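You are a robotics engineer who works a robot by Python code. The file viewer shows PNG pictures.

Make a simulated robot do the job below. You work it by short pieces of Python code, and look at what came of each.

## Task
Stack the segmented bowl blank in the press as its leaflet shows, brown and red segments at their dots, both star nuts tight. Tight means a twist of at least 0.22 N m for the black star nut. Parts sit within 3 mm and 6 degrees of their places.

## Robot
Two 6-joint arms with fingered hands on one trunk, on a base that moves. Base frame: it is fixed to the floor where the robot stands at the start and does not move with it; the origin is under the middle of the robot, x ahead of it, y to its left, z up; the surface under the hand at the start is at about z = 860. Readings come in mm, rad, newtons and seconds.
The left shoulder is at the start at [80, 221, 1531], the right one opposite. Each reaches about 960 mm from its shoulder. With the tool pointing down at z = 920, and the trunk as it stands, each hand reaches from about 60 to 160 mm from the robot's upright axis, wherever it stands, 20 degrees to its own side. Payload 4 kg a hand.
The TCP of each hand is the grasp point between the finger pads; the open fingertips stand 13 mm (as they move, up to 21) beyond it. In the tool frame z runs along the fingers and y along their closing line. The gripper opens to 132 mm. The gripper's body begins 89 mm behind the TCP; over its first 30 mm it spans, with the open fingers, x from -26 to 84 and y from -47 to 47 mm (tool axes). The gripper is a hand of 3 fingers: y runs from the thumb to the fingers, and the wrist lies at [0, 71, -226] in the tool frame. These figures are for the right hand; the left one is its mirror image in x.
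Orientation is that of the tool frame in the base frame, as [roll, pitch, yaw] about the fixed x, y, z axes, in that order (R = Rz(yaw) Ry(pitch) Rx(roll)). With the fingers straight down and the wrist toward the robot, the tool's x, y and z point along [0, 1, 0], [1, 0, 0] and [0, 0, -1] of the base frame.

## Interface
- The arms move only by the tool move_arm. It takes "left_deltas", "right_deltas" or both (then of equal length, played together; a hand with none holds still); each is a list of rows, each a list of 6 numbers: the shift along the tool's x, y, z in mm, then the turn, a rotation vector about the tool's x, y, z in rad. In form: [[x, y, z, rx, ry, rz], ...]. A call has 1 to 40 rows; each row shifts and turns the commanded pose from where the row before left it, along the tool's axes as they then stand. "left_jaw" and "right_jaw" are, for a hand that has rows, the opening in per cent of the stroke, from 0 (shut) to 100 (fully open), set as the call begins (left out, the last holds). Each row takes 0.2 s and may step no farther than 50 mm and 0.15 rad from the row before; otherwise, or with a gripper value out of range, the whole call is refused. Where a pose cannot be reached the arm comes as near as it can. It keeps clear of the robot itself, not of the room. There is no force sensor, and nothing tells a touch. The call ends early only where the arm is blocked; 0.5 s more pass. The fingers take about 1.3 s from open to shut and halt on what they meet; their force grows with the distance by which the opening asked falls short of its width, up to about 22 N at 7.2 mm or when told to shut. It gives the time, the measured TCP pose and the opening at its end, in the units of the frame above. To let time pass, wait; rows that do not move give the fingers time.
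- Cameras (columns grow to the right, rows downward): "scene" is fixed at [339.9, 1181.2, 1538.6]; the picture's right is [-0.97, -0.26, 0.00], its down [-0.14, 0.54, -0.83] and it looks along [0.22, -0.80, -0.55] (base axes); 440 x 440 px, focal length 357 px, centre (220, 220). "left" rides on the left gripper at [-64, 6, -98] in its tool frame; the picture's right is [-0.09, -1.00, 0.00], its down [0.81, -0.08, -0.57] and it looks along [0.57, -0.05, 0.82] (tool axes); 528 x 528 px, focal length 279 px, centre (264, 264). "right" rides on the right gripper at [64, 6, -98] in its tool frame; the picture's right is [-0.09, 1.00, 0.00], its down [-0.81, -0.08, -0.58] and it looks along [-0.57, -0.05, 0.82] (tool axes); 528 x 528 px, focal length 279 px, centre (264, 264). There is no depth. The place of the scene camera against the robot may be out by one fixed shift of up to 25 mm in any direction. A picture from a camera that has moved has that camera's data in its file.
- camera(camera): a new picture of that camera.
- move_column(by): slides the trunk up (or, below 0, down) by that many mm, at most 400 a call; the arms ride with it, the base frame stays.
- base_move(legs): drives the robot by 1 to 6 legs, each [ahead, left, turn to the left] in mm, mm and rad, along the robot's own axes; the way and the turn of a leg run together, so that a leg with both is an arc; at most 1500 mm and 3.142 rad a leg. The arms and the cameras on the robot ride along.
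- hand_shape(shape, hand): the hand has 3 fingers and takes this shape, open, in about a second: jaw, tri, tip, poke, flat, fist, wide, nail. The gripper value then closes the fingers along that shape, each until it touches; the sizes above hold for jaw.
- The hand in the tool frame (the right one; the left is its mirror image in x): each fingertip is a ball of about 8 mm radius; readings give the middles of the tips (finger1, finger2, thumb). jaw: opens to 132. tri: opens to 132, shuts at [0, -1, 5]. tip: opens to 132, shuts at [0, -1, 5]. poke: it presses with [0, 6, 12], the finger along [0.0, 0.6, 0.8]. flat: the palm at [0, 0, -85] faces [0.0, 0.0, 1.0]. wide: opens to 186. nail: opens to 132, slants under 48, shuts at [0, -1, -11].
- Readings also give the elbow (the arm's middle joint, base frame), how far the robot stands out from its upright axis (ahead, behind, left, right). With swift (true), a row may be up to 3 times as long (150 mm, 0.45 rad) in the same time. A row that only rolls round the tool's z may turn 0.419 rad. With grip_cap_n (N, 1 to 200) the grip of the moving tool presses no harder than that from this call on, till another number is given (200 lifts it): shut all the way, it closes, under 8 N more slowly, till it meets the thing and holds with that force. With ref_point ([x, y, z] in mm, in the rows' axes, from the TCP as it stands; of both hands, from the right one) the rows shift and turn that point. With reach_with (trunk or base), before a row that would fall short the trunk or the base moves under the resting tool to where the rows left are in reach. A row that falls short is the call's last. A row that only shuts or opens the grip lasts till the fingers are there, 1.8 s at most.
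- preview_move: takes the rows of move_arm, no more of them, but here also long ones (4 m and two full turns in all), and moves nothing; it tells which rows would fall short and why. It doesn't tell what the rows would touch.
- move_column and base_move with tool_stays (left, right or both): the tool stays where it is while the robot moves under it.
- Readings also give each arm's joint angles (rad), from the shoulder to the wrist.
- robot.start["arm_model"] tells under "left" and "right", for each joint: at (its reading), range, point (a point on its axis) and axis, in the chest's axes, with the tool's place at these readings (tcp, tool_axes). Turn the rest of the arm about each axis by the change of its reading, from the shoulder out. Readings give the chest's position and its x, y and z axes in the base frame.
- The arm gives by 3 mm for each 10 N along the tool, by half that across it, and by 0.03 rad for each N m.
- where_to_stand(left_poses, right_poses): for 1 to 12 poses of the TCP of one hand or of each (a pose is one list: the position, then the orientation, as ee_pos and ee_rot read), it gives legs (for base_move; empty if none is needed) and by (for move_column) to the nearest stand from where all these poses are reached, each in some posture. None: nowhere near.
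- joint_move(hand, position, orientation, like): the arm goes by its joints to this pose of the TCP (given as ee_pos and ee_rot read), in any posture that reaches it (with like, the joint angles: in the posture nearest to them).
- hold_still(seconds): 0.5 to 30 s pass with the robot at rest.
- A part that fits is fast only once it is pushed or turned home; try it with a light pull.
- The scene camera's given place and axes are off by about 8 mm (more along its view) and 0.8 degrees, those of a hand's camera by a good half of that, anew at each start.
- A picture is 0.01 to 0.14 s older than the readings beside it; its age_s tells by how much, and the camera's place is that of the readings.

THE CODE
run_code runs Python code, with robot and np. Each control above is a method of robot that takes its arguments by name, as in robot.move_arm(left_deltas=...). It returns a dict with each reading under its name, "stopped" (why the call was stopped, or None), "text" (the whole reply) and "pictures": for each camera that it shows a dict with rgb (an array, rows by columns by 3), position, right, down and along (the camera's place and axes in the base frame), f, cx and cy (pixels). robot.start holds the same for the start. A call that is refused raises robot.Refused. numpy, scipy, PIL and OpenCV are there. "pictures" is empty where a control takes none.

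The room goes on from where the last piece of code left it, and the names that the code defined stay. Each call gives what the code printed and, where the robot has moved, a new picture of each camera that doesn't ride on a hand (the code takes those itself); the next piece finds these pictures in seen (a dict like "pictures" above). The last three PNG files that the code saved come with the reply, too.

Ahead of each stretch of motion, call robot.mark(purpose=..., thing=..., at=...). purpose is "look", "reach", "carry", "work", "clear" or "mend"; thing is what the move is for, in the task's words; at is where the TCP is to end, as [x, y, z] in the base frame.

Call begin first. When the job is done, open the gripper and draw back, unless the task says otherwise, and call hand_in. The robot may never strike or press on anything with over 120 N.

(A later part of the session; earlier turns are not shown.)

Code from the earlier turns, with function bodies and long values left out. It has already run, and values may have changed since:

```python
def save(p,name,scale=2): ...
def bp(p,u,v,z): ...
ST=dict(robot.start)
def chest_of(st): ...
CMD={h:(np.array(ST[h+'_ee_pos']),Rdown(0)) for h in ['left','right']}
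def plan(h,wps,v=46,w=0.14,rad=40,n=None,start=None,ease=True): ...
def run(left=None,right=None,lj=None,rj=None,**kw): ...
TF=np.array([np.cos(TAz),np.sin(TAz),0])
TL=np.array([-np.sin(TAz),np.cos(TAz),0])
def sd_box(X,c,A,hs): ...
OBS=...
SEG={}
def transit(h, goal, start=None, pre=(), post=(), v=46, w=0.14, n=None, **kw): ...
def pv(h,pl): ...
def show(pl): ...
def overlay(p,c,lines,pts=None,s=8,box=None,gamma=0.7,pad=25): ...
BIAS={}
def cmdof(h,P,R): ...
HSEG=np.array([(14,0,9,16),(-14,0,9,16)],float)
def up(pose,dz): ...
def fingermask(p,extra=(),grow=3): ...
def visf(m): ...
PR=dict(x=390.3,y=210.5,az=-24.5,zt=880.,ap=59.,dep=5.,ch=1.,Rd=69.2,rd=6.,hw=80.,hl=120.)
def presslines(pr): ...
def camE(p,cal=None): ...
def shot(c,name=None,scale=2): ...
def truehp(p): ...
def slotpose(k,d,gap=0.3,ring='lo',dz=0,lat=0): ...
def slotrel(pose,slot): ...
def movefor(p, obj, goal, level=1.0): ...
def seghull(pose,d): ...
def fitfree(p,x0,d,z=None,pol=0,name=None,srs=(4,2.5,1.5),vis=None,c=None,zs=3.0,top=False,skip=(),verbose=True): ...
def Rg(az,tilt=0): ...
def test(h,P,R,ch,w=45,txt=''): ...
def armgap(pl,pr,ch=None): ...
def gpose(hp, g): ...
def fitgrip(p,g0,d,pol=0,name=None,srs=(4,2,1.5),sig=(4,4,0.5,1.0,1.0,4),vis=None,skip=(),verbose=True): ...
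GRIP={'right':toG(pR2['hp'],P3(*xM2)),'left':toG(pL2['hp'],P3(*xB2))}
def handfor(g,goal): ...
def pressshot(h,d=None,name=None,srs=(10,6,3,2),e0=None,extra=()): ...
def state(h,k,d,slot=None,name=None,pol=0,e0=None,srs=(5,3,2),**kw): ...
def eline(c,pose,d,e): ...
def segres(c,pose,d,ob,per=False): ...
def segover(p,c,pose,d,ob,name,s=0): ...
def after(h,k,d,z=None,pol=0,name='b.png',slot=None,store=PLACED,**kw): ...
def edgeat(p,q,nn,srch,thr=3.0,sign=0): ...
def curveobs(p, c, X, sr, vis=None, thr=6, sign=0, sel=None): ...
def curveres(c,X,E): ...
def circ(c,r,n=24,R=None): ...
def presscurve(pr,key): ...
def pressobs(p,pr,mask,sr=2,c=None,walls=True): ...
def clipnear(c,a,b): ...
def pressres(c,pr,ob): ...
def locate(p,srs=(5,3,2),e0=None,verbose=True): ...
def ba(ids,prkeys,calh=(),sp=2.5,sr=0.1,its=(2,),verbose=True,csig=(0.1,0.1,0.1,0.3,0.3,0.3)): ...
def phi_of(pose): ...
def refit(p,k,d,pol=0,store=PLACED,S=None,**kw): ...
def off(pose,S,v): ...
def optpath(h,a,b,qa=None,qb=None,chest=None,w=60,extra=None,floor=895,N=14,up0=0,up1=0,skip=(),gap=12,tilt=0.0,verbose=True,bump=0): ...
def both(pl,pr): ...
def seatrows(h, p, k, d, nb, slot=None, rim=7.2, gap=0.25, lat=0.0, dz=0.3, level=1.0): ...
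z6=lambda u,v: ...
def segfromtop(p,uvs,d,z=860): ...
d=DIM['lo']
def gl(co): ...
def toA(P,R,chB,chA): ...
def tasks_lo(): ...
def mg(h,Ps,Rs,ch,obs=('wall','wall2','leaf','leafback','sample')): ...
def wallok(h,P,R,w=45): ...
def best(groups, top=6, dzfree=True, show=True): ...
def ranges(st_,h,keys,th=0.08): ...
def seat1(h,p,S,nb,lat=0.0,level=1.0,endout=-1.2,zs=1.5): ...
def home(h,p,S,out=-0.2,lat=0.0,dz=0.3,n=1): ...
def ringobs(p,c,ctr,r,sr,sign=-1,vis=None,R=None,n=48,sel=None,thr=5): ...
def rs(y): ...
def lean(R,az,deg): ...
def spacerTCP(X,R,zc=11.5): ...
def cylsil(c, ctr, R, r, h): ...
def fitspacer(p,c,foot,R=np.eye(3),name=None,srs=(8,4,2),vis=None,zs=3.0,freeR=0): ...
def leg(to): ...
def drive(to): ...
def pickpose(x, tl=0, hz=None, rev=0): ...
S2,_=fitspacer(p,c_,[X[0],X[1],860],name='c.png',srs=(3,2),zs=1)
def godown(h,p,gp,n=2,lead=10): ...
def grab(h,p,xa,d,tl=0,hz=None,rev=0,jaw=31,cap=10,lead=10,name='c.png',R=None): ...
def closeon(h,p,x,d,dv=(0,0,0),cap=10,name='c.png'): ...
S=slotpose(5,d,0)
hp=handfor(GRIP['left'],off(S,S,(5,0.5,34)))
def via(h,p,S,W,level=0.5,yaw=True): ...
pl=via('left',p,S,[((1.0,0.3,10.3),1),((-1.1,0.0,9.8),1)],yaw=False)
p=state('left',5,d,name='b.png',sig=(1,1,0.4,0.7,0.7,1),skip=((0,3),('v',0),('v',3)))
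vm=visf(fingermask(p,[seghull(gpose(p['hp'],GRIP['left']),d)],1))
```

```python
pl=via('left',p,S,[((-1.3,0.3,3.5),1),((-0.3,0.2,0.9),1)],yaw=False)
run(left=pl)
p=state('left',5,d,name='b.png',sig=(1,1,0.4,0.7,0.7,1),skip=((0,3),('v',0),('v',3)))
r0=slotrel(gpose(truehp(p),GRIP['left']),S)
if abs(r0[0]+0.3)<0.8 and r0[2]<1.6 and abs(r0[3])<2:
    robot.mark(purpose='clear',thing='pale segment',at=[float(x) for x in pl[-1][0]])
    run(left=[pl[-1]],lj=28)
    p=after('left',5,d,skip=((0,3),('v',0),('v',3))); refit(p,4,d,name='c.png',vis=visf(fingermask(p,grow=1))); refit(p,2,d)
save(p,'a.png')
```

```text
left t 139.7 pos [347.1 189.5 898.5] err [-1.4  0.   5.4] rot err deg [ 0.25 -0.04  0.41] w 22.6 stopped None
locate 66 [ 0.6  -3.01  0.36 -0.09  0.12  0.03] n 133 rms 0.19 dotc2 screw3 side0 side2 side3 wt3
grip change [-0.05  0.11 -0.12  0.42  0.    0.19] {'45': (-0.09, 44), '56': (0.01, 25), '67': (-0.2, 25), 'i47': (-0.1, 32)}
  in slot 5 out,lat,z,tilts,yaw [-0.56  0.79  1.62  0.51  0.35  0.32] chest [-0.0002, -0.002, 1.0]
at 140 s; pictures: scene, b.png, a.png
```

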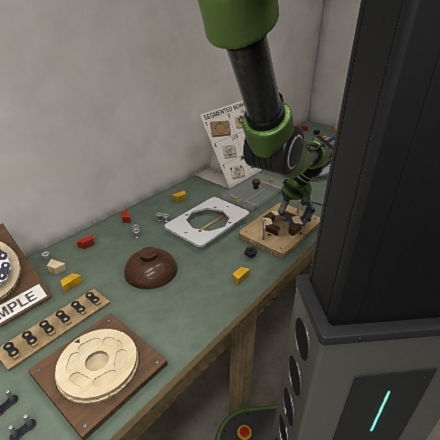

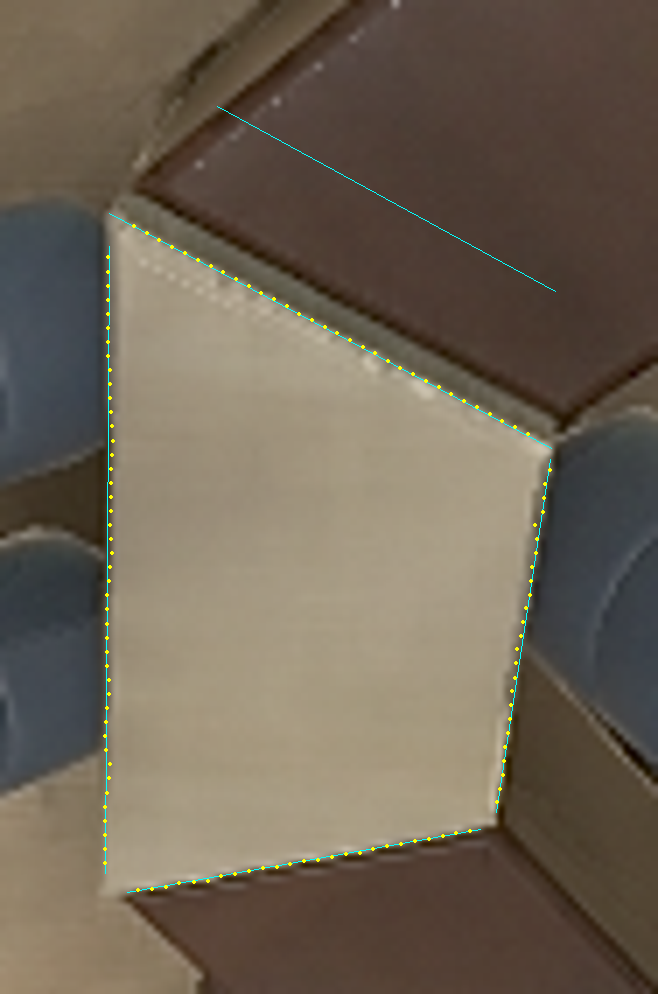

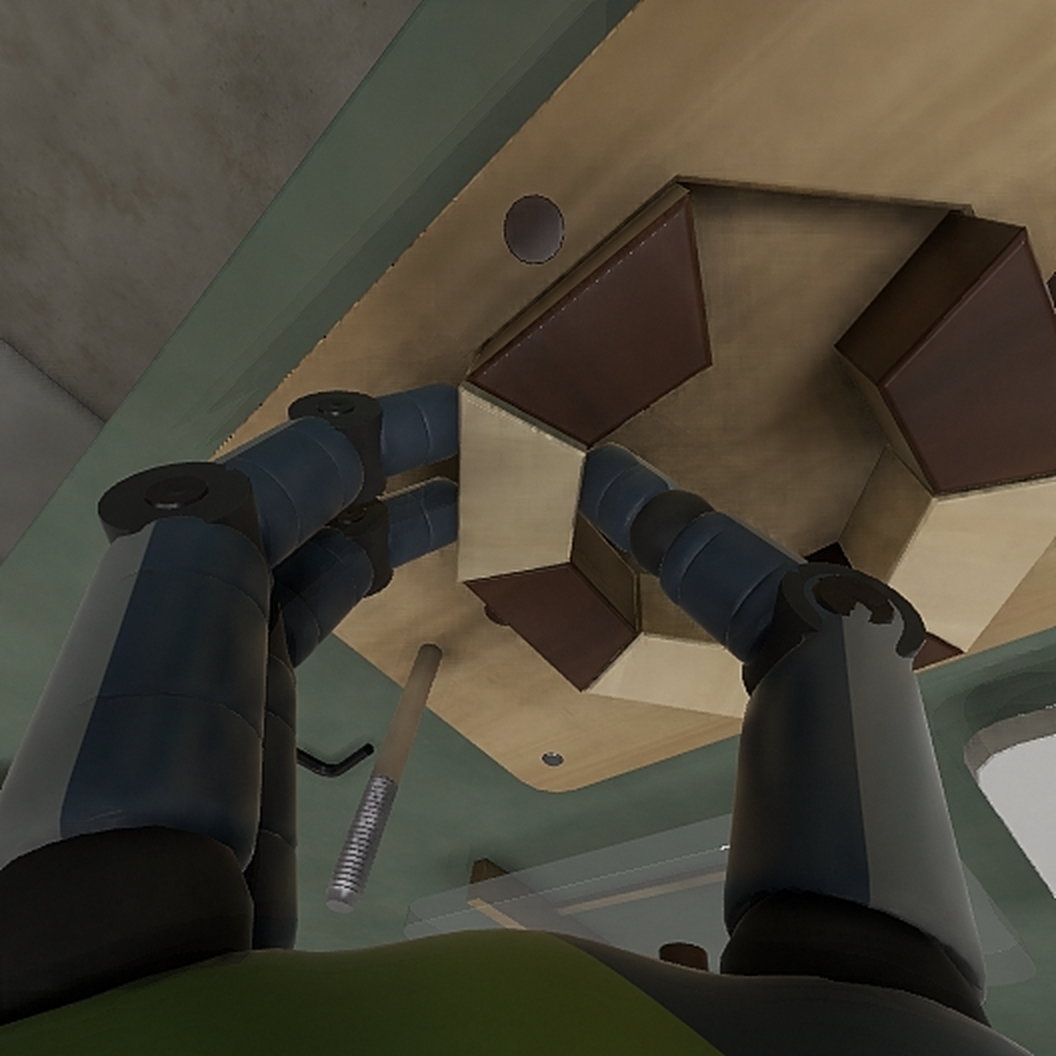

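```python
g=off(CMD['left'],S,(0.15,-0.3,-1.0))
robot.mark(purpose='clear',thing='pale segment',at=[float(x) for x in g[0]])
run(left=[g,g],lj=28)
p=after('left',5,d,skip=((0,3),('v',0),('v',3))); refit(p,4,d,name='c.png',vis=visf(fingermask(p,grow=1)),skip=((0,1),)); refit(p,2,d)
save(p,'a.png')
```

```text
left t 141.5 pos [346.8 191.9 898. ] err [-1.5  2.2  5.9] rot err deg [0.19 0.12 0.29] w 36.2 stopped None
locate 67 [ 1.22 -3.74 -0.33 -0.06  0.07 -0.01] n 160 rms 0.36 dotc1 dotc2 screw3 side0 side2 side3 wt3 wt4
seg [ 348.3   188.03  874.84 -159.74] {'45': (-0.14, 43), '56': (0.01, 24), '67': (-0.41, 24), 'i47': (0.01, 31)}
  placed 5 [-0.33  0.44 -0.22  0.    0.    0.02] chest [-0.0004, -0.0021, 1.0]
seg [349.91 224.12 875.35 154.88] {'i45': (-0.03, 68), '56': (1.34, 31), '67': (-0.48, 33), '47': (-0.1, 37), 'v1': (0.04, 7), 'v0': (-1.09, 3)}
  placed 4 [-0.68 -0.11  0.3   0.    0.   -0.36]
seg [412.08 247.03 875.02  65.27] {'45': (-0.9, 20), 'i56': (-0.06, 42), 'i67': (0.15, 27), '12': (0.04, 38), 'v1': (-0.01, 15), '23': (-0.99, 18), 'v3': (0.48, 13)}
  placed 2 [-0.11 -0.48 -0.03  0.    0.    0.03]
at 141 s; pictures: scene, b.png, c.png, a.png
```

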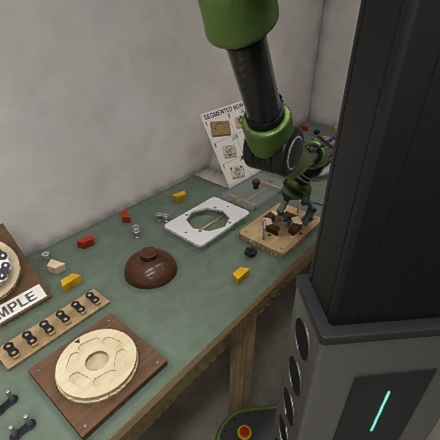

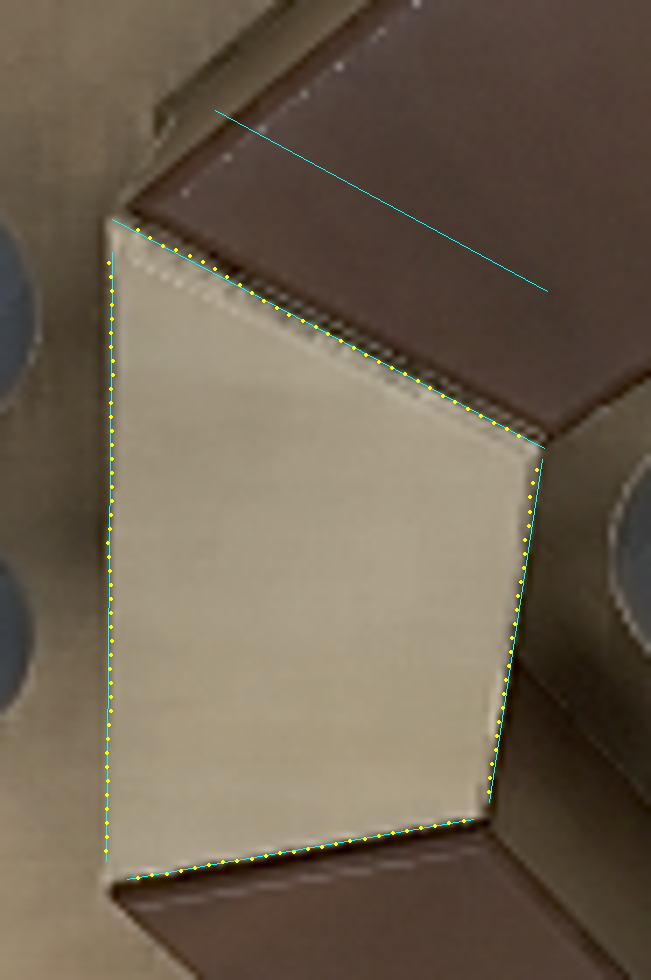

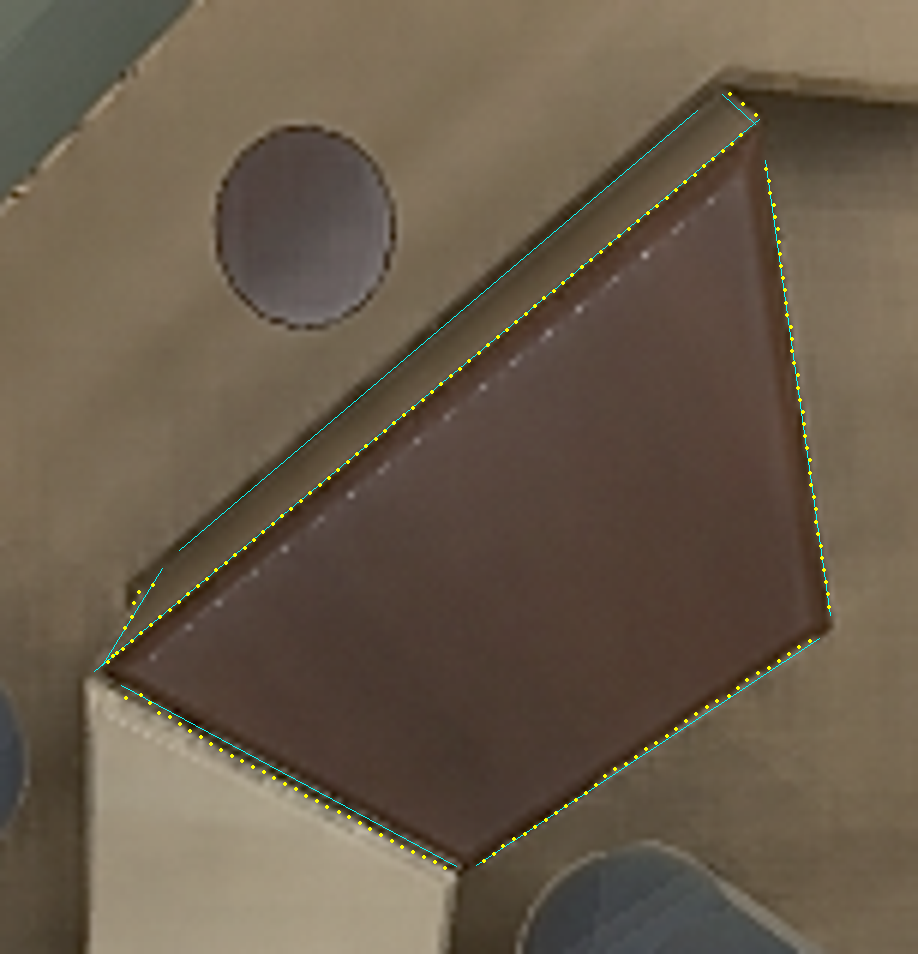

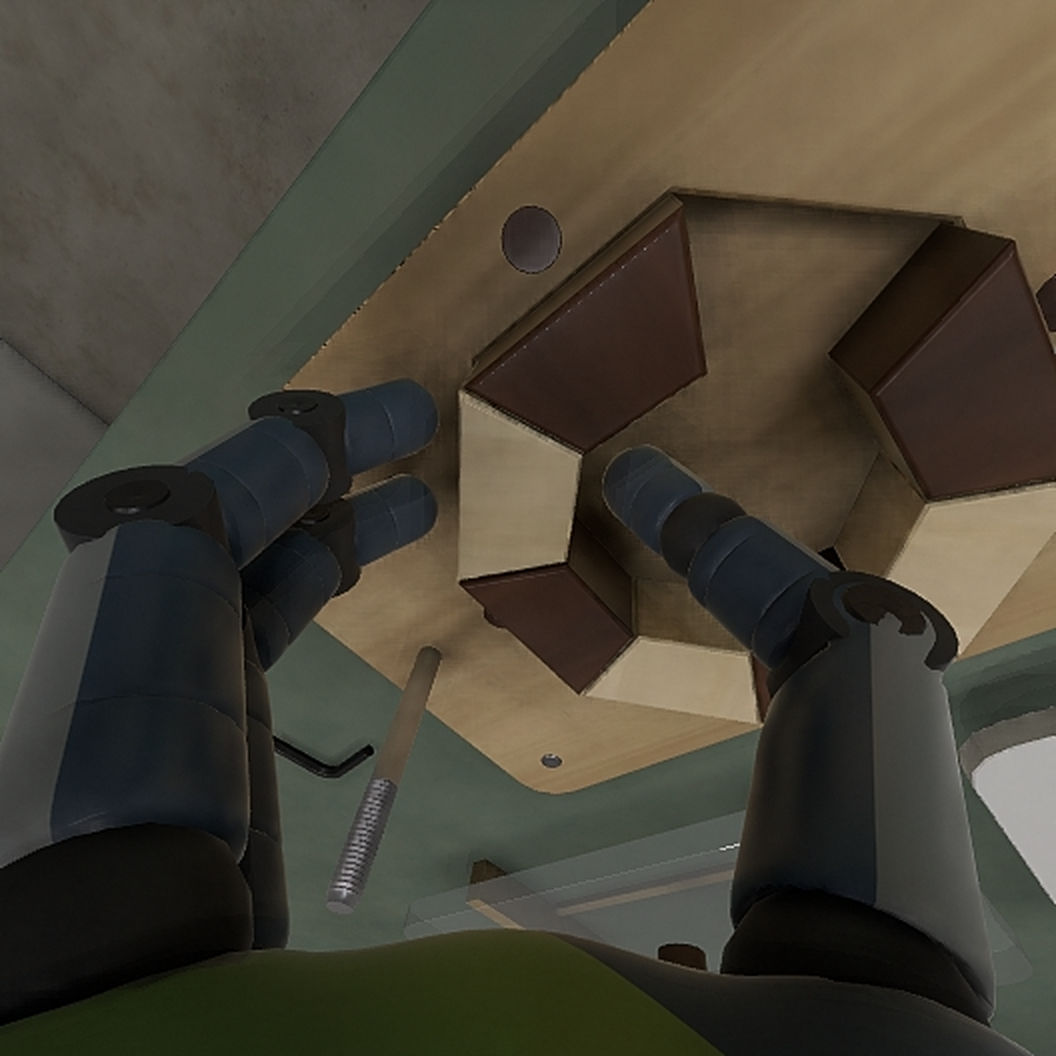

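```python
OBS['sample']=lambda X:sd_box(X,TF*683+TL*1140+np.array([0,0,980.]),np.array([TF,TL,[0,0,1]]).T,np.array([85,127,120.]))
ch=chest_of(ST); s=SEG['M4']
for tl in (0,-4,-7):
    for z in (0,34): test('left',*up(pickpose([s[0],s[1],861,s[2]],tl),z),ch,42,f'{tl} {z}')
    Sx=slotpose(3,d,0); print(mg('left',[Sx[0]+[0,0,z] for z in (23,60,90)],[Rg(PR['az']+135,tl)]*3,ch).round(2))
for a_ in range(100,261,20):
    for la in (None,180):
        R=Rg(a_) if la is None else lean(Rg(a_),la,7); test('left',spacerTCP(S2,R),R,ch,36,f'S2 {a_} {la}')
```

```text
0 0 left margin 0.24 q [ 0.88  0.52  0.    0.66 -0.7  -1.39 -1.18] self 295.0 {'sample': 20}
0 34 left margin 0.5 q [ 0.88  0.45  0.    0.89 -0.69 -1.51 -1.28] self 273.0 {'sample': 20}
[0.74 0.68 0.63]
-4 0 left margin 0.3 q [ 0.91  0.5   0.    0.71 -0.64 -1.37 -1.23] self 287.0 {'sample': 17}
-4 34 left margin 0.52 q [ 0.91  0.44  0.    0.92 -0.62 -1.49 -1.32] self 267.0 {'sample': 17}
[0.67 0.62 0.58]
-7 0 left margin 0.35 q [ 0.93  0.48  0.    0.74 -0.59 -1.35 -1.27] self 282.0 {'sample': 15}
-7 34 left margin 0.54 q [ 0.93  0.43  0.    0.94 -0.57 -1.47 -1.35] self 264.0 {'sample': 15}
[0.62 0.58 0.54]
S2 100 None left margin -0.35 q [ 1.08  0.76  0.    0.21  0.86 -0.95  1.35] self 354.0 {'wall': -9, 'sample': -14}
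S2 100 180 left margin -0.04 q [ 1.08  0.67  0.    0.35  0.89 -0.89  1.29] self 330.0 {'wall': -9, 'sample': -8}
S2 120 None left margin -0.08 q [ 1.06  0.74  0.    0.21  0.9  -0.7   1.59] self 351.0 {'wall': -4, 'sample': -3}
S2 120 180 left margin 0.19 q [ 1.06  0.52  0.    0.62  0.83 -0.73  1.68] self 288.0 {'wall': 1, 'sample': 9}
S2 140 None left margin 0.11 q [ 1.03  0.57  0.    0.56  0.62 -0.59  2.18] self 304.0 {'wall': -12, 'sample': 4}
S2 140 180 left margin 0.35 q [ 1.02  0.44  0.    0.74  0.64 -0.53  2.14] self 267.0 {'wall': -7, 'sample': 10}
S2 160 None left margin 0.14 q [ 0.99  0.52  0.    0.64  0.19 -0.47  2.87] self 291.0 {'wall': -14, 'sample': 3}
S2 160 180 left margin 0.12 q [ 0.98  0.41  0.    0.78  0.16 -0.39  2.88] self 259.0 {'wall': -9, 'sample': 9}
S2 180 None left margin 0.19 q [ 0.94  0.53  0.    0.62 -0.36 -0.5  -2.63] self 295.0 {'wall': -9, 'sample': 11}
S2 180 180 left margin 0.39 q [ 0.93  0.42  0.    0.77 -0.49 -0.43 -2.5 ] self 263.0 {'wall': -3, 'sample': 16}
S2 200 None left margin 0.06 q [ 0.9   0.6   0.    0.5  -0.72 -0.63 -2.  ] self 317.0 {'wall': 2, 'sample': 25}
S2 200 180 left margin 0.27 q [ 0.88  0.47  0.    0.68 -0.83 -0.62 -1.9 ] self 280.0 {'wall': 8}
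S2 220 None left margin -0.16 q [ 0.87  0.75  0.    0.21 -0.9  -0.78 -1.51] self 359.0 {'wall': 9}
S2 220 180 left margin 0.07 q [ 0.85  0.57  0.    0.51 -0.94 -0.81 -1.49] self 311.0 {'wall': 17}
S2 240 None left margin -0.45 q [ 0.86  0.77  0.    0.21 -0.84 -1.02 -1.28] self 364.0 {'wall': 20}
S2 240 180 left margin -0.18 q [ 0.84  0.74  0.    0.21 -0.95 -0.96 -1.12] self 357.0 {'wall': 23}
S2 260 None left margin -0.75 q [ 0.86  0.79  0.    0.21 -0.73 -1.24 -1.07] self 369.0 {'wall': 11}
S2 260 180 left margin -0.45 q [ 0.84  0.76  0.    0.21 -0.81 -1.17 -0.94] self 363.0 {'wall': 22}
at 141 s; pictures: none, as the robot has not moved
```

```python
BIAS['left']=(np.array([2.5,-2.0,-4.5]),np.eye(3))
gp=pickpose([s[0],s[1],861.5,s[2]],0); hov=cmdof('left',*up(gp,32)); L0=CMD['left']
pl=transit('left',hov,pre=[up(L0,28)],width=40,floor=895,gap=17,up0=20,up1=20,N=16)
show(pl)
if pv('left',pl):
    robot.mark(purpose='reach',thing='pale segment',at=[float(x) for x in gp[0]])
    run(left=pl,lj=30)
    p=shot('left','a.png'); xa=fitfree(p,SEG['M4'],d,861,name='b.png',vis=visf(fingermask(p,grow=1)),srs=(10,6,3,1.5))
```

```text
left clear {'bowl': 16, 'sample': 21, 'press': 22, 'ring': 5, 'floor': 4} margin 0.08 self 148.0 tilt 7.0 zmax 950.0 len 767.0 730.0
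[348. 190. 914.] az -161 tilt 7
[372. 197. 946.] az -156 tilt 6
[413. 213. 950.] az -153 tilt 5
[454. 229. 948.] az -149 tilt 5
[495. 246. 947.] az -146 tilt 4
[535. 264. 945.] az -143 tilt 4
[575. 284. 945.] az -139 tilt 3
[614. 304. 945.] az -136 tilt 3
[653. 325. 945.] az -133 tilt 3
[691. 346. 946.] az -129 tilt 3
[729. 369. 947.] az -126 tilt 3
[766. 394. 948.] az -122 tilt 3
[802. 419. 949.] az -119 tilt 3
[837. 446. 949.] az -115 tilt 3
[871. 474. 949.] az -112 tilt 2
[905. 503. 949.] az -108 tilt 2
[938. 532. 946.] az -104 tilt 1
[968. 560. 932.] az -100 tilt 1
[974. 567. 912.] az -98 tilt 0
every row is in reach
left t 145.8 pos [974.1 571.3 917.7] err [0.6 4.2 5.2] rot err deg [-0.21  0.38  0.07] w 38.7 stopped None
seg [972.87 572.79 860.7  -97.82] {'45': (-0.07, 39), '56': (0.21, 21), '67': (-0.23, 22), 'i47': (0.17, 25), '03': (-0.13, 22), 'v0': (0.2, 5), 'v3': (-0.42, 6)}
at 146 s; pictures: scene, a.png, b.png
```

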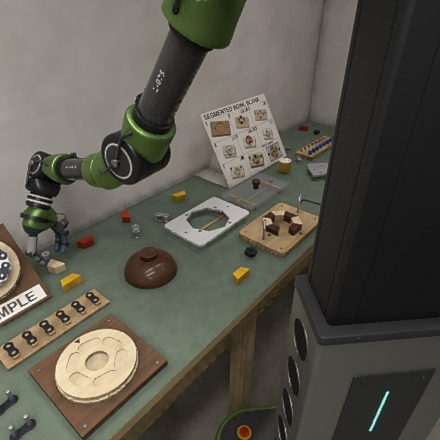

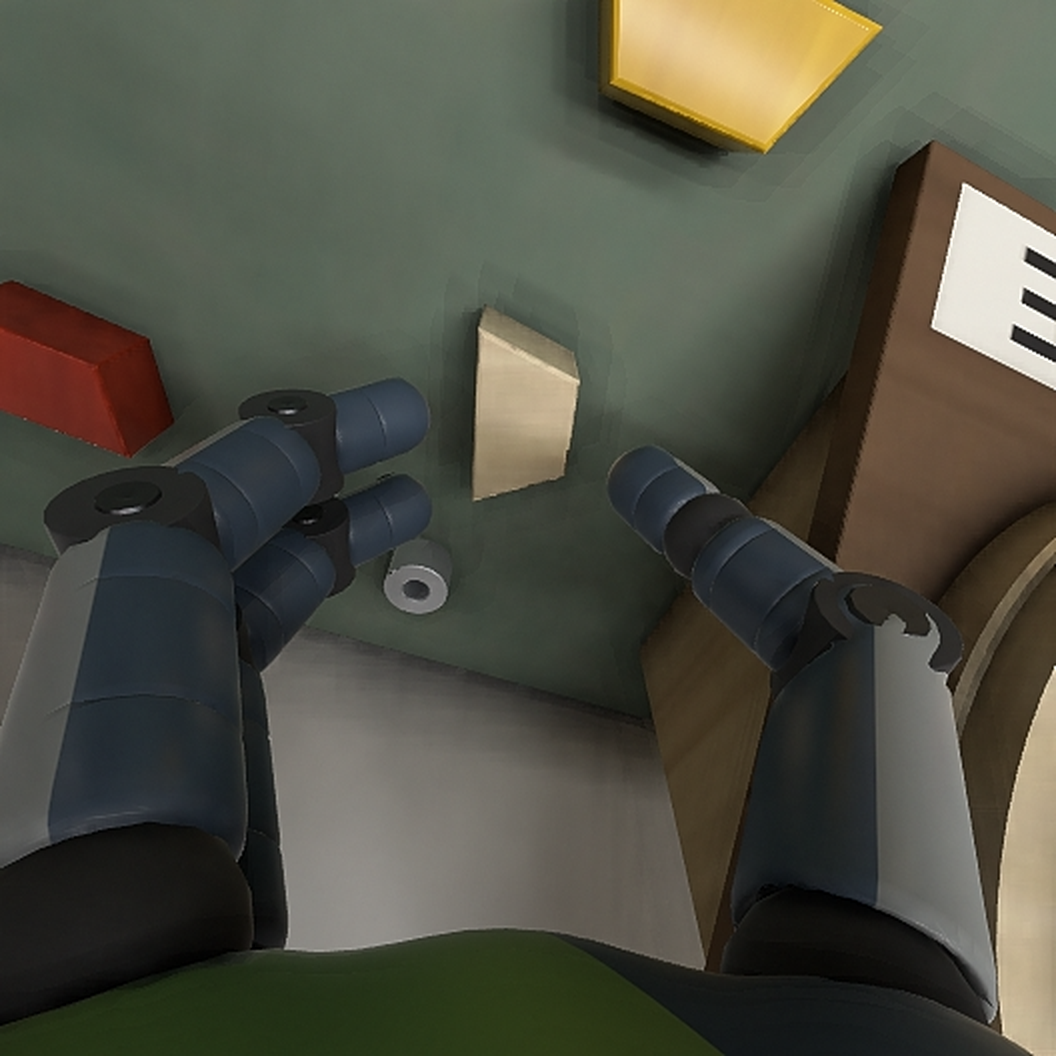

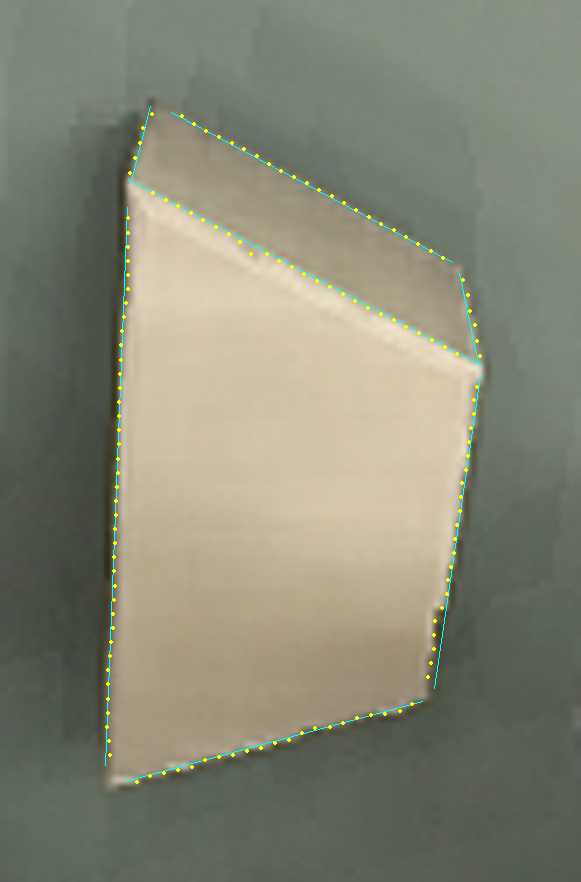

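```python
idM4=p['id']; c_=camE(p); X=bp(c_,416/2,588/2,875.1); S2,_=fitspacer(p,c_,[X[0],X[1],860],srs=(3,2),zs=1)
print('wall',[(bp(c_,u/2,v/2,860.5)@TF).round(1) for u,v in ((5,545),(320,630),(640,718))])
p,xa,ok=grab('left',p,xa,d,0,hz=24.6,jaw=30)
if ok:
    BIAS['left']=(np.array([3.5,-3.0,-5.0]),np.eye(3))
    S=slotpose(3,d,0); hp=handfor(GRIP['left'],off(S,S,(5,0,34))); g=cmdof('left',*hp)
    pl=transit('left',g,pre=[up(CMD['left'],26)],width=23,extra=HSEG,floor=892,gap=17,up0=15,up1=25,N=16)
    show(pl); print(pv('left',pl), armgap(pl,[CMD['right']]).min())
```

```text
spacer [1035.99  532.32  860.29] [ 0.69 -0.07  0.29 -0.   -0.  ] 48 24 rms 0.22
wall [np.float64(758.8), np.float64(758.0), np.float64(758.0)]
left t 147.5 pos [969.9 571.8 885.5] err [-1.8  3.3  4.5] rot err deg [0.03 0.19 0.07] w 38.7 stopped None
seg [972.27 573.64 860.78 -97.81] {'45': (-0.06, 42), '56': (0.09, 25), '67': (-0.25, 23), 'i47': (0.23, 31), '03': (-0.15, 26), 'v0': (0.25, 8), 'v3': (-0.39, 10)}
off [ 2.04  0.16 -0.28] 0.12 height 24.31
left t 148.8 pos [970.  571.7 885.5] err [-1.7  3.2  4.5] rot err deg [-0.09  0.2   0.07] w 23.2 stopped None
grip change [-0.69  0.07  0.47 -0.19  0.45  0.05] {'45': (-0.06, 42), '56': (0.19, 25), '67': (-1.0, 13), 'i47': (0.13, 31), '03': (-0.09, 26), 'v0': (0.43, 9), 'v3': (-0.34, 10)}
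[ 2.06 -0.66 23.85]
left clear {'rod1': 16, 'bowl': 24, 'sample': 26, 'press': 21, 'ring': 3, 'floor': -10} margin 0.38 self 77.0 tilt 4.0 zmax 990.0 len 755.0 672.0
[972. 569. 904.] az -98 tilt 0
[968. 562. 948.] az -103 tilt 1
[947. 545. 975.] az -111 tilt 3
[920. 523. 985.] az -119 tilt 3
[888. 500. 989.] az -127 tilt 4
[855. 477. 990.] az -135 tilt 4
[821. 454. 989.] az -143 tilt 4
[786. 432. 989.] az -151 tilt 4
[751. 411. 988.] az -159 tilt 4
[716. 390. 988.] az -167 tilt 4
[681. 370. 988.] az -174 tilt 4
[646. 350. 988.] az 178 tilt 4
[610. 331. 988.] az 170 tilt 3
[574. 313. 988.] az 162 tilt 3
[538. 295. 988.] az 154 tilt 3
[502. 279. 987.] az 146 tilt 2
[467. 264. 984.] az 138 tilt 2
[433. 254. 977.] az 130 tilt 2
[403. 251. 963.] az 122 tilt 1
[383. 252. 941.] az 114 tilt 1
[379. 252. 928.] az 110 tilt 1
every row is in reach
True 212.0
at 149 s; pictures: scene, c.png
```

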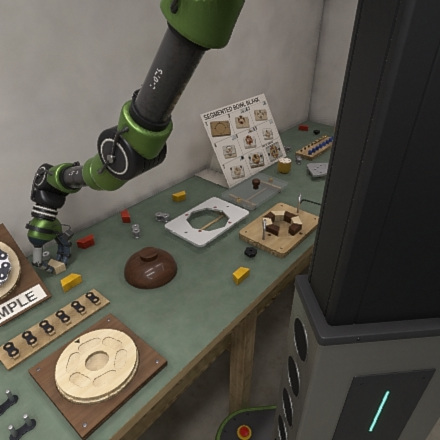

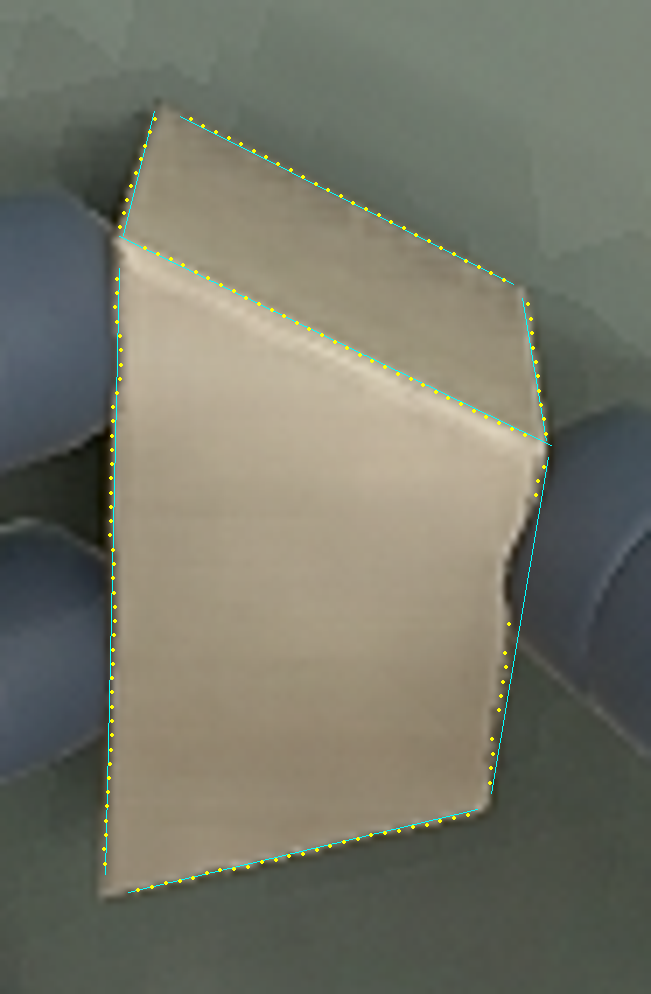

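```python
OBS['wall']=lambda X:759-X@TF
robot.mark(purpose='carry',thing='pale segment',at=[float(x) for x in hp[0]])
run(left=pl)
p=pressshot('left',d,None,e0=np.r_[0,0,0,0,0,0],srs=(12,7,4,2))
GRIP['left']=fitgrip(p,GRIP['left'],d,name='b.png',sig=(2,2,0.5,0.7,0.7,2))
print(slotrel(gpose(truehp(p),GRIP['left']),S))
overlay(p,camE(p),presslines(PR),s=2,box=(0,0,528,528)).save('a.png')
```

```text
left t 153.6 pos [375.9 252.4 933.2] err [-3.5  0.7  5.3] rot err deg [-0.2   0.2   0.18] w 23.3 stopped None
locate 71 [-2.43 -0.56  0.89  0.03  0.06  0.04] n 161 rms 0.21 dotc0 dotc1 screw1 screw3 side0 side1 side2 side3
grip change [-0.19  0.1   0.1  -0.11  0.3   0.11] {'45': (-0.14, 42), '56': (0.2, 25), '67': (-0.81, 15), 'i47': (-0.06, 31), '03': (-0.05, 26), 'v0': (0.68, 9), 'v3': (-0.14, 10)}
[ 4.19  3.49 33.98  0.13  0.24  0.2 ]
at 154 s; pictures: scene, b.png, a.png
```

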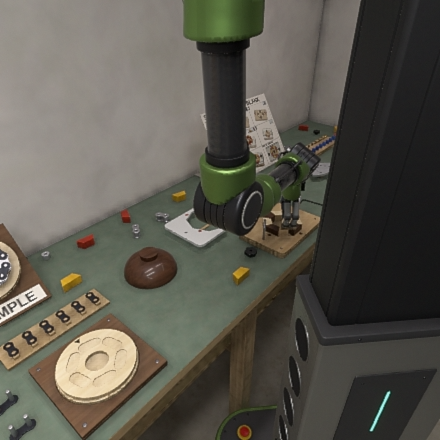

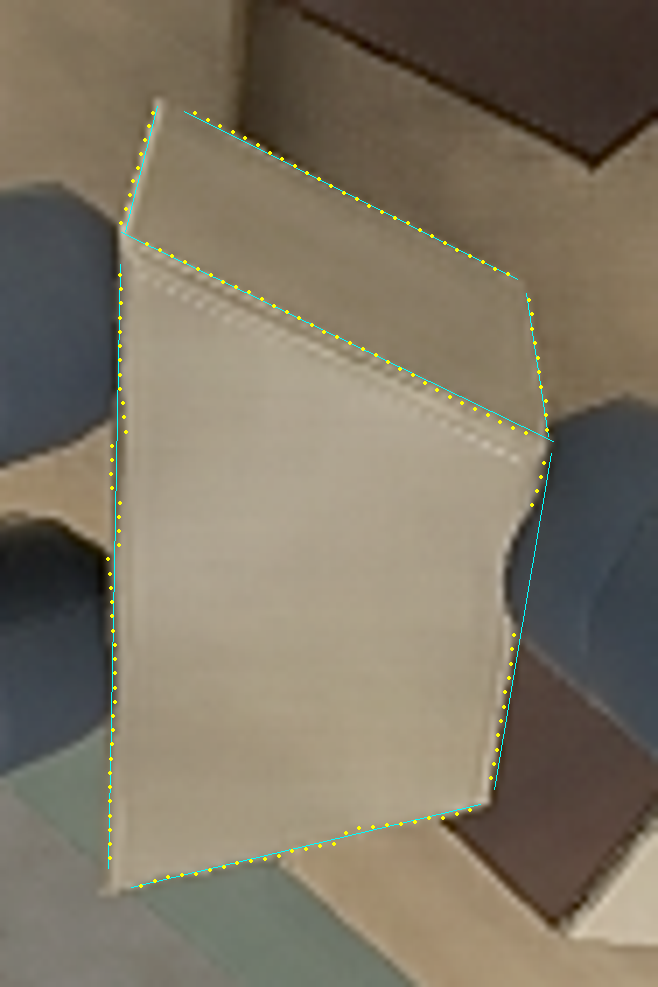

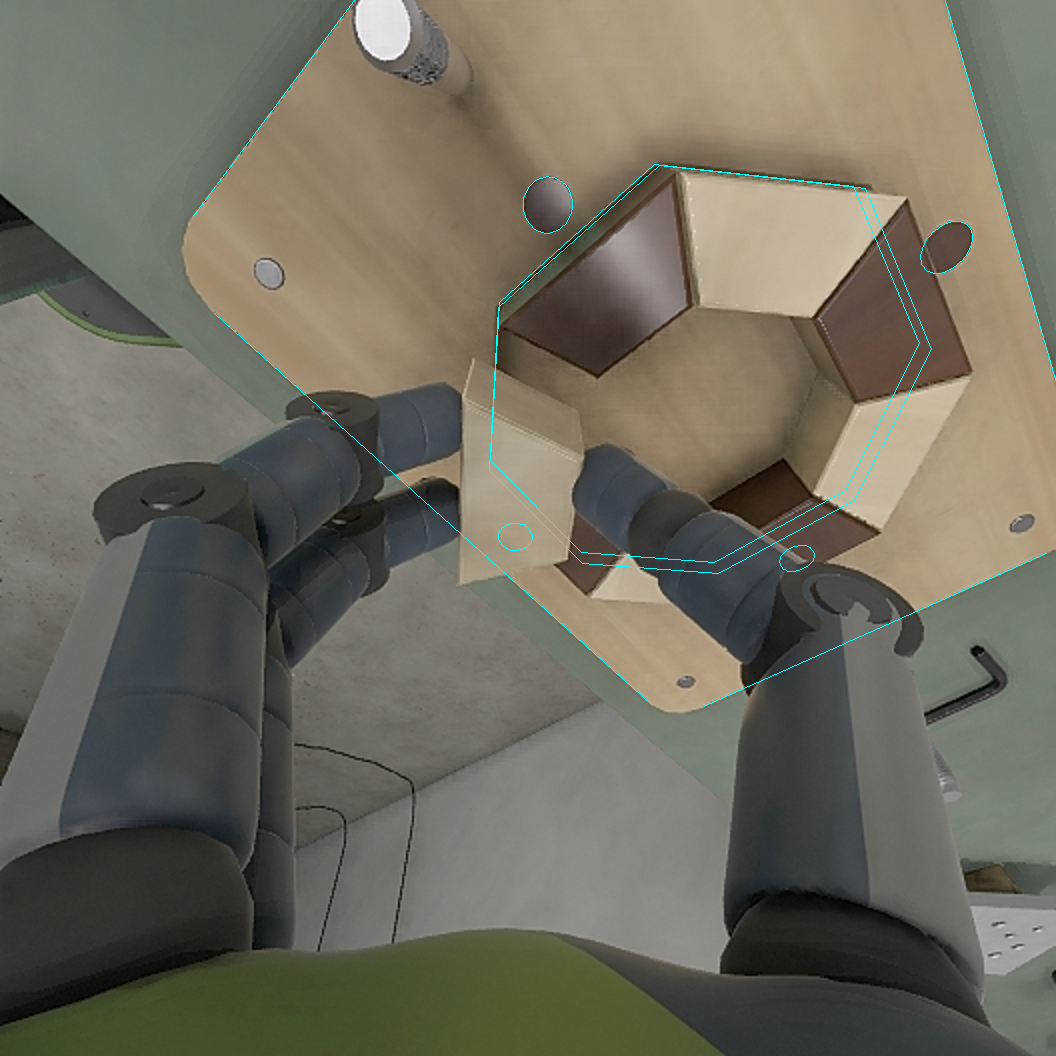

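```python
pl=via('left',p,S,[((6,-0.6,31),1),((6,-0.6,20),1),((3.5,-0.6,12),1)],level=0.3)
run(left=pl)
SK=((0,3),('v',0),('v',3))
p=state('left',3,d,name='b.png',sig=(1,1,0.4,0.5,0.5,1),skip=SK)
r0=slotrel(gpose(truehp(p),GRIP['left']),S)
if abs(r0[1])<2.2 and r0[2]>8.5 and np.abs(r0[3:]).max()<1.5:
    pl=via('left',p,S,[((-1.0,-0.35,min(r0[2],10.3)),1)],yaw=False); run(left=pl)
    p=state('left',3,d,name='b.png',sig=(1,1,0.4,0.5,0.5,1),skip=SK)
save(p,'a.png')
```

```text
left t 155.1 pos [380.  253.9 910.1] err [-3.5  1.5  4.2] rot err deg [-0.3   0.27  0.44] w 23.3 stopped None
locate 72 [-3.64 -0.06 -0.3   0.01 -0.03  0.04] n 132 rms 0.15 dotc0 dotc1 screw1 side0 side1 side2 side3 wt0
grip change [ 0.08  0.42 -0.2   0.04  0.11 -0.23] {'45': (-0.24, 42), '56': (0.04, 25), '67': (-0.38, 16), 'i47': (-0.01, 31)}
  in slot 3 out,lat,z,tilts,yaw [ 3.31 -0.01 11.67  0.16  0.43  0.15] chest [-0.0001, -0.0014, 1.0]
left t 155.9 pos [381.7 250.6 909.6] err [-3.6  2.1  5.1] rot err deg [-0.07  0.29  0.26] w 23.5 stopped None
locate 73 [-3.94  0.53 -0.42  0.05 -0.03 -0.06] n 137 rms 0.13 dotc0 dotc1 screw1 side0 side1 side2 side3
grip change [ 0.05  0.24 -0.05  0.29  0.03  0.03] {'45': (-0.12, 42), '56': (0.08, 25), '67': (-0.62, 16), 'i47': (-0.12, 31)}
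  in slot 3 out,lat,z,tilts,yaw [-0.65 -1.09 10.3   0.43  0.38  0.14] chest [-0.0003, -0.0015, 1.0]
at 156 s; pictures: scene, b.png, a.png
```

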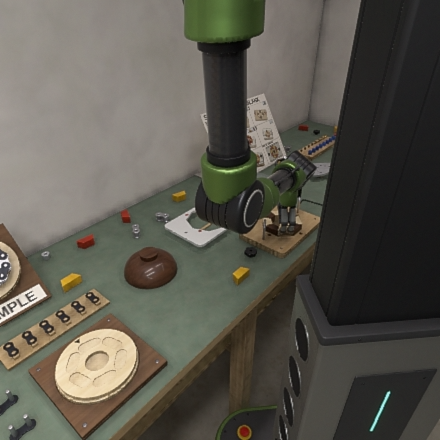

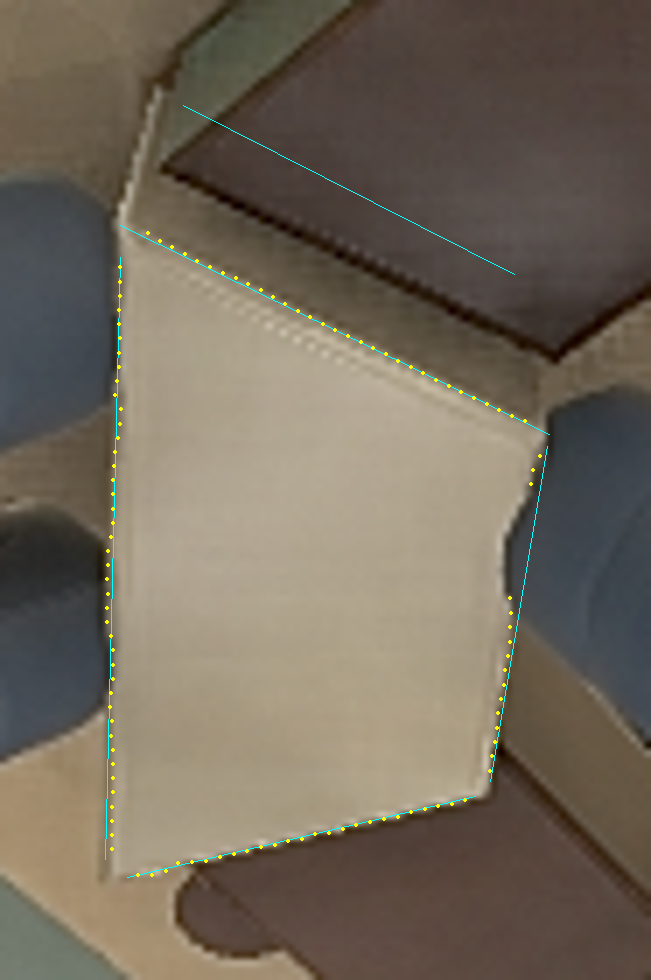

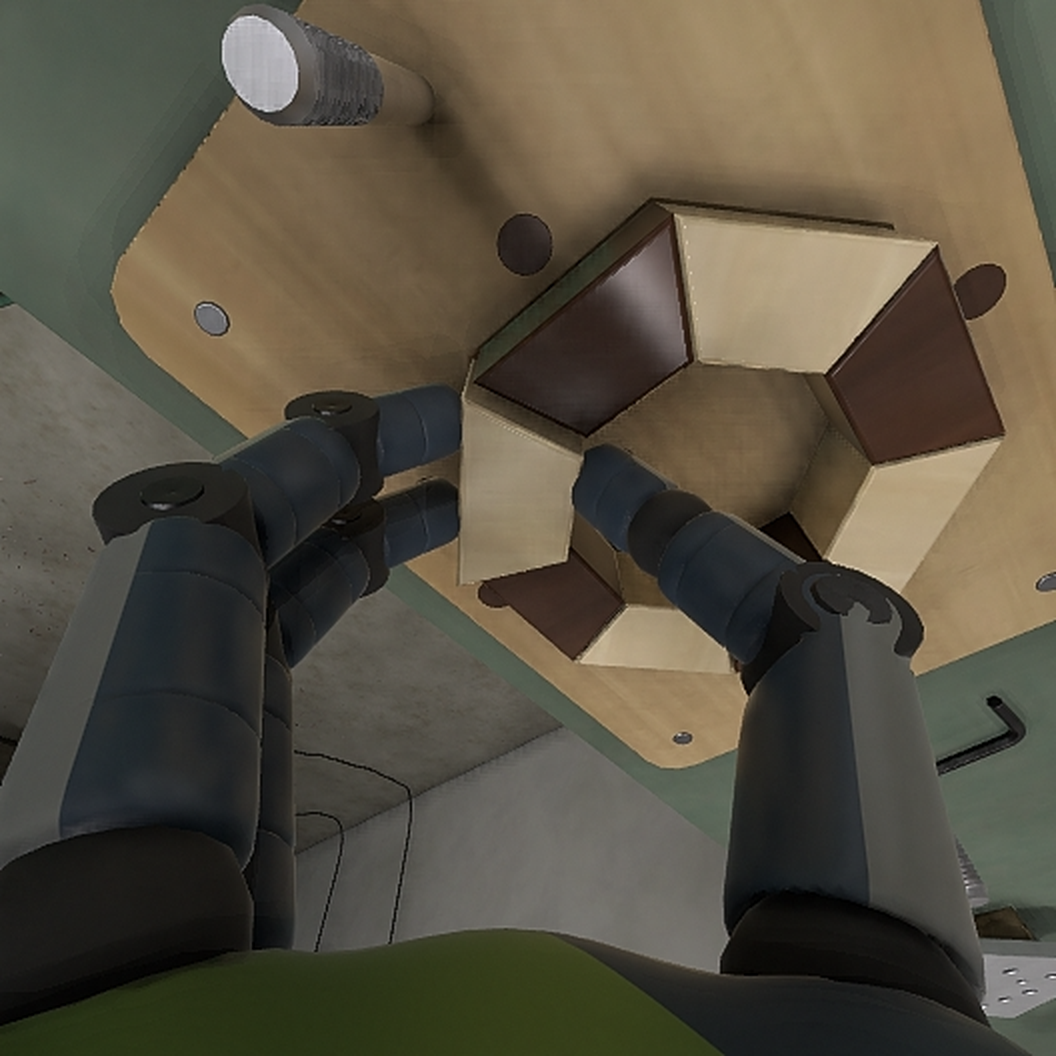

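```python
pl=via('left',p,S,[((-1.15,-0.25,9.8),1),((-1.15,-0.25,8.5),1),((-1.0,-0.3,3.5),1),((-0.5,-0.3,0.9),1)],yaw=False)
run(left=pl)
p=state('left',3,d,name='b.png',sig=(1,1,0.6,1.5,1.5,1),skip=SK)
r0=slotrel(gpose(truehp(p),GRIP['left']),S)
if abs(r0[0]+0.4)<0.9 and r0[2]<2.2 and abs(r0[3])<2:
    g=off(CMD['left'],S,(0,0,min(0,0.4-r0[2])))
    robot.mark(purpose='clear',thing='pale segment',at=[float(x) for x in g[0]])
    run(left=[g,g],lj=28)
    p=after('left',3,d,skip=SK); refit(p,2,d,skip=((0,1),)); refit(p,1,d,skip=((0,1),)); refit(p,0,d)
save(p,'a.png')
```

```text
left t 157.1 pos [381.7 250.1 899.1] err [-2.8  1.7  4. ] rot err deg [-0.08  0.16  0.49] w 23.5 stopped None
locate 74 [-2.74 -0.07  0.07 -0.    0.01  0.06] n 126 rms 0.22 dotc0 dotc1 screw1 side0 side1 side2 side3
grip change [ 0.05  0.24 -0.5   0.26  0.1  -0.02] {'45': (-0.25, 42), '56': (0.02, 24), '67': (-0.35, 16), 'i47': (0.0, 30)}
  in slot 3 out,lat,z,tilts,yaw [-1.06  0.06  0.32  0.68  0.52  0.15] chest [-0.0001, -0.0015, 1.0]
left t 158.4 pos [381.5 250.2 899.2] err [-3.   1.8  4.1] rot err deg [-0.12  0.27  0.49] w 37.8 stopped None
locate 75 [-2.75 -0.1  -0.06 -0.02 -0.01  0.07] n 122 rms 0.21 dotc0 dotc1 screw1 side0 side1 side2 side3
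seg [376.12 248.14 874.91 110.74] {'45': (-0.34, 42), '56': (0.05, 24), '67': (-0.37, 23), 'i47': (-0.02, 30)}
  placed 3 [-0.72 -0.18 -0.15  0.    0.    0.5 ] chest [-0.0002, -0.0015, 1.0]
seg [411.24 246.68 874.77  65.32] {'i45': (-0.05, 67), '56': (-0.26, 29), '67': (0.39, 32), '47': (0.11, 33), 'v1': (0.25, 6)}
  placed 2 [-0.78  0.13 -0.28  0.    0.    0.08]
seg [436.13 219.99 875.07  20.28] {'i45': (-0.18, 68), 'i56': (0.26, 37), '67': (-0.26, 32), '47': (-0.07, 42), 'v0': (-0.32, 11), '12': (-0.17, 3), 'v2': (0.15, 5)}
  placed 1 [-0.3  -0.83  0.02  0.    0.    0.04]
seg [434.43 184.47 875.32 -24.37] {'45': (0.06, 47), 'i56': (0.51, 44), 'i67': (-0.28, 23), '47': (-0.48, 33), 'v1': (0.21, 8), '23': (-0.09, 15), 'v3': (0.11, 14)}
  placed 0 [-0.07 -0.5   0.27  0.    0.    0.39]
at 158 s; pictures: scene, b.png, a.png
```

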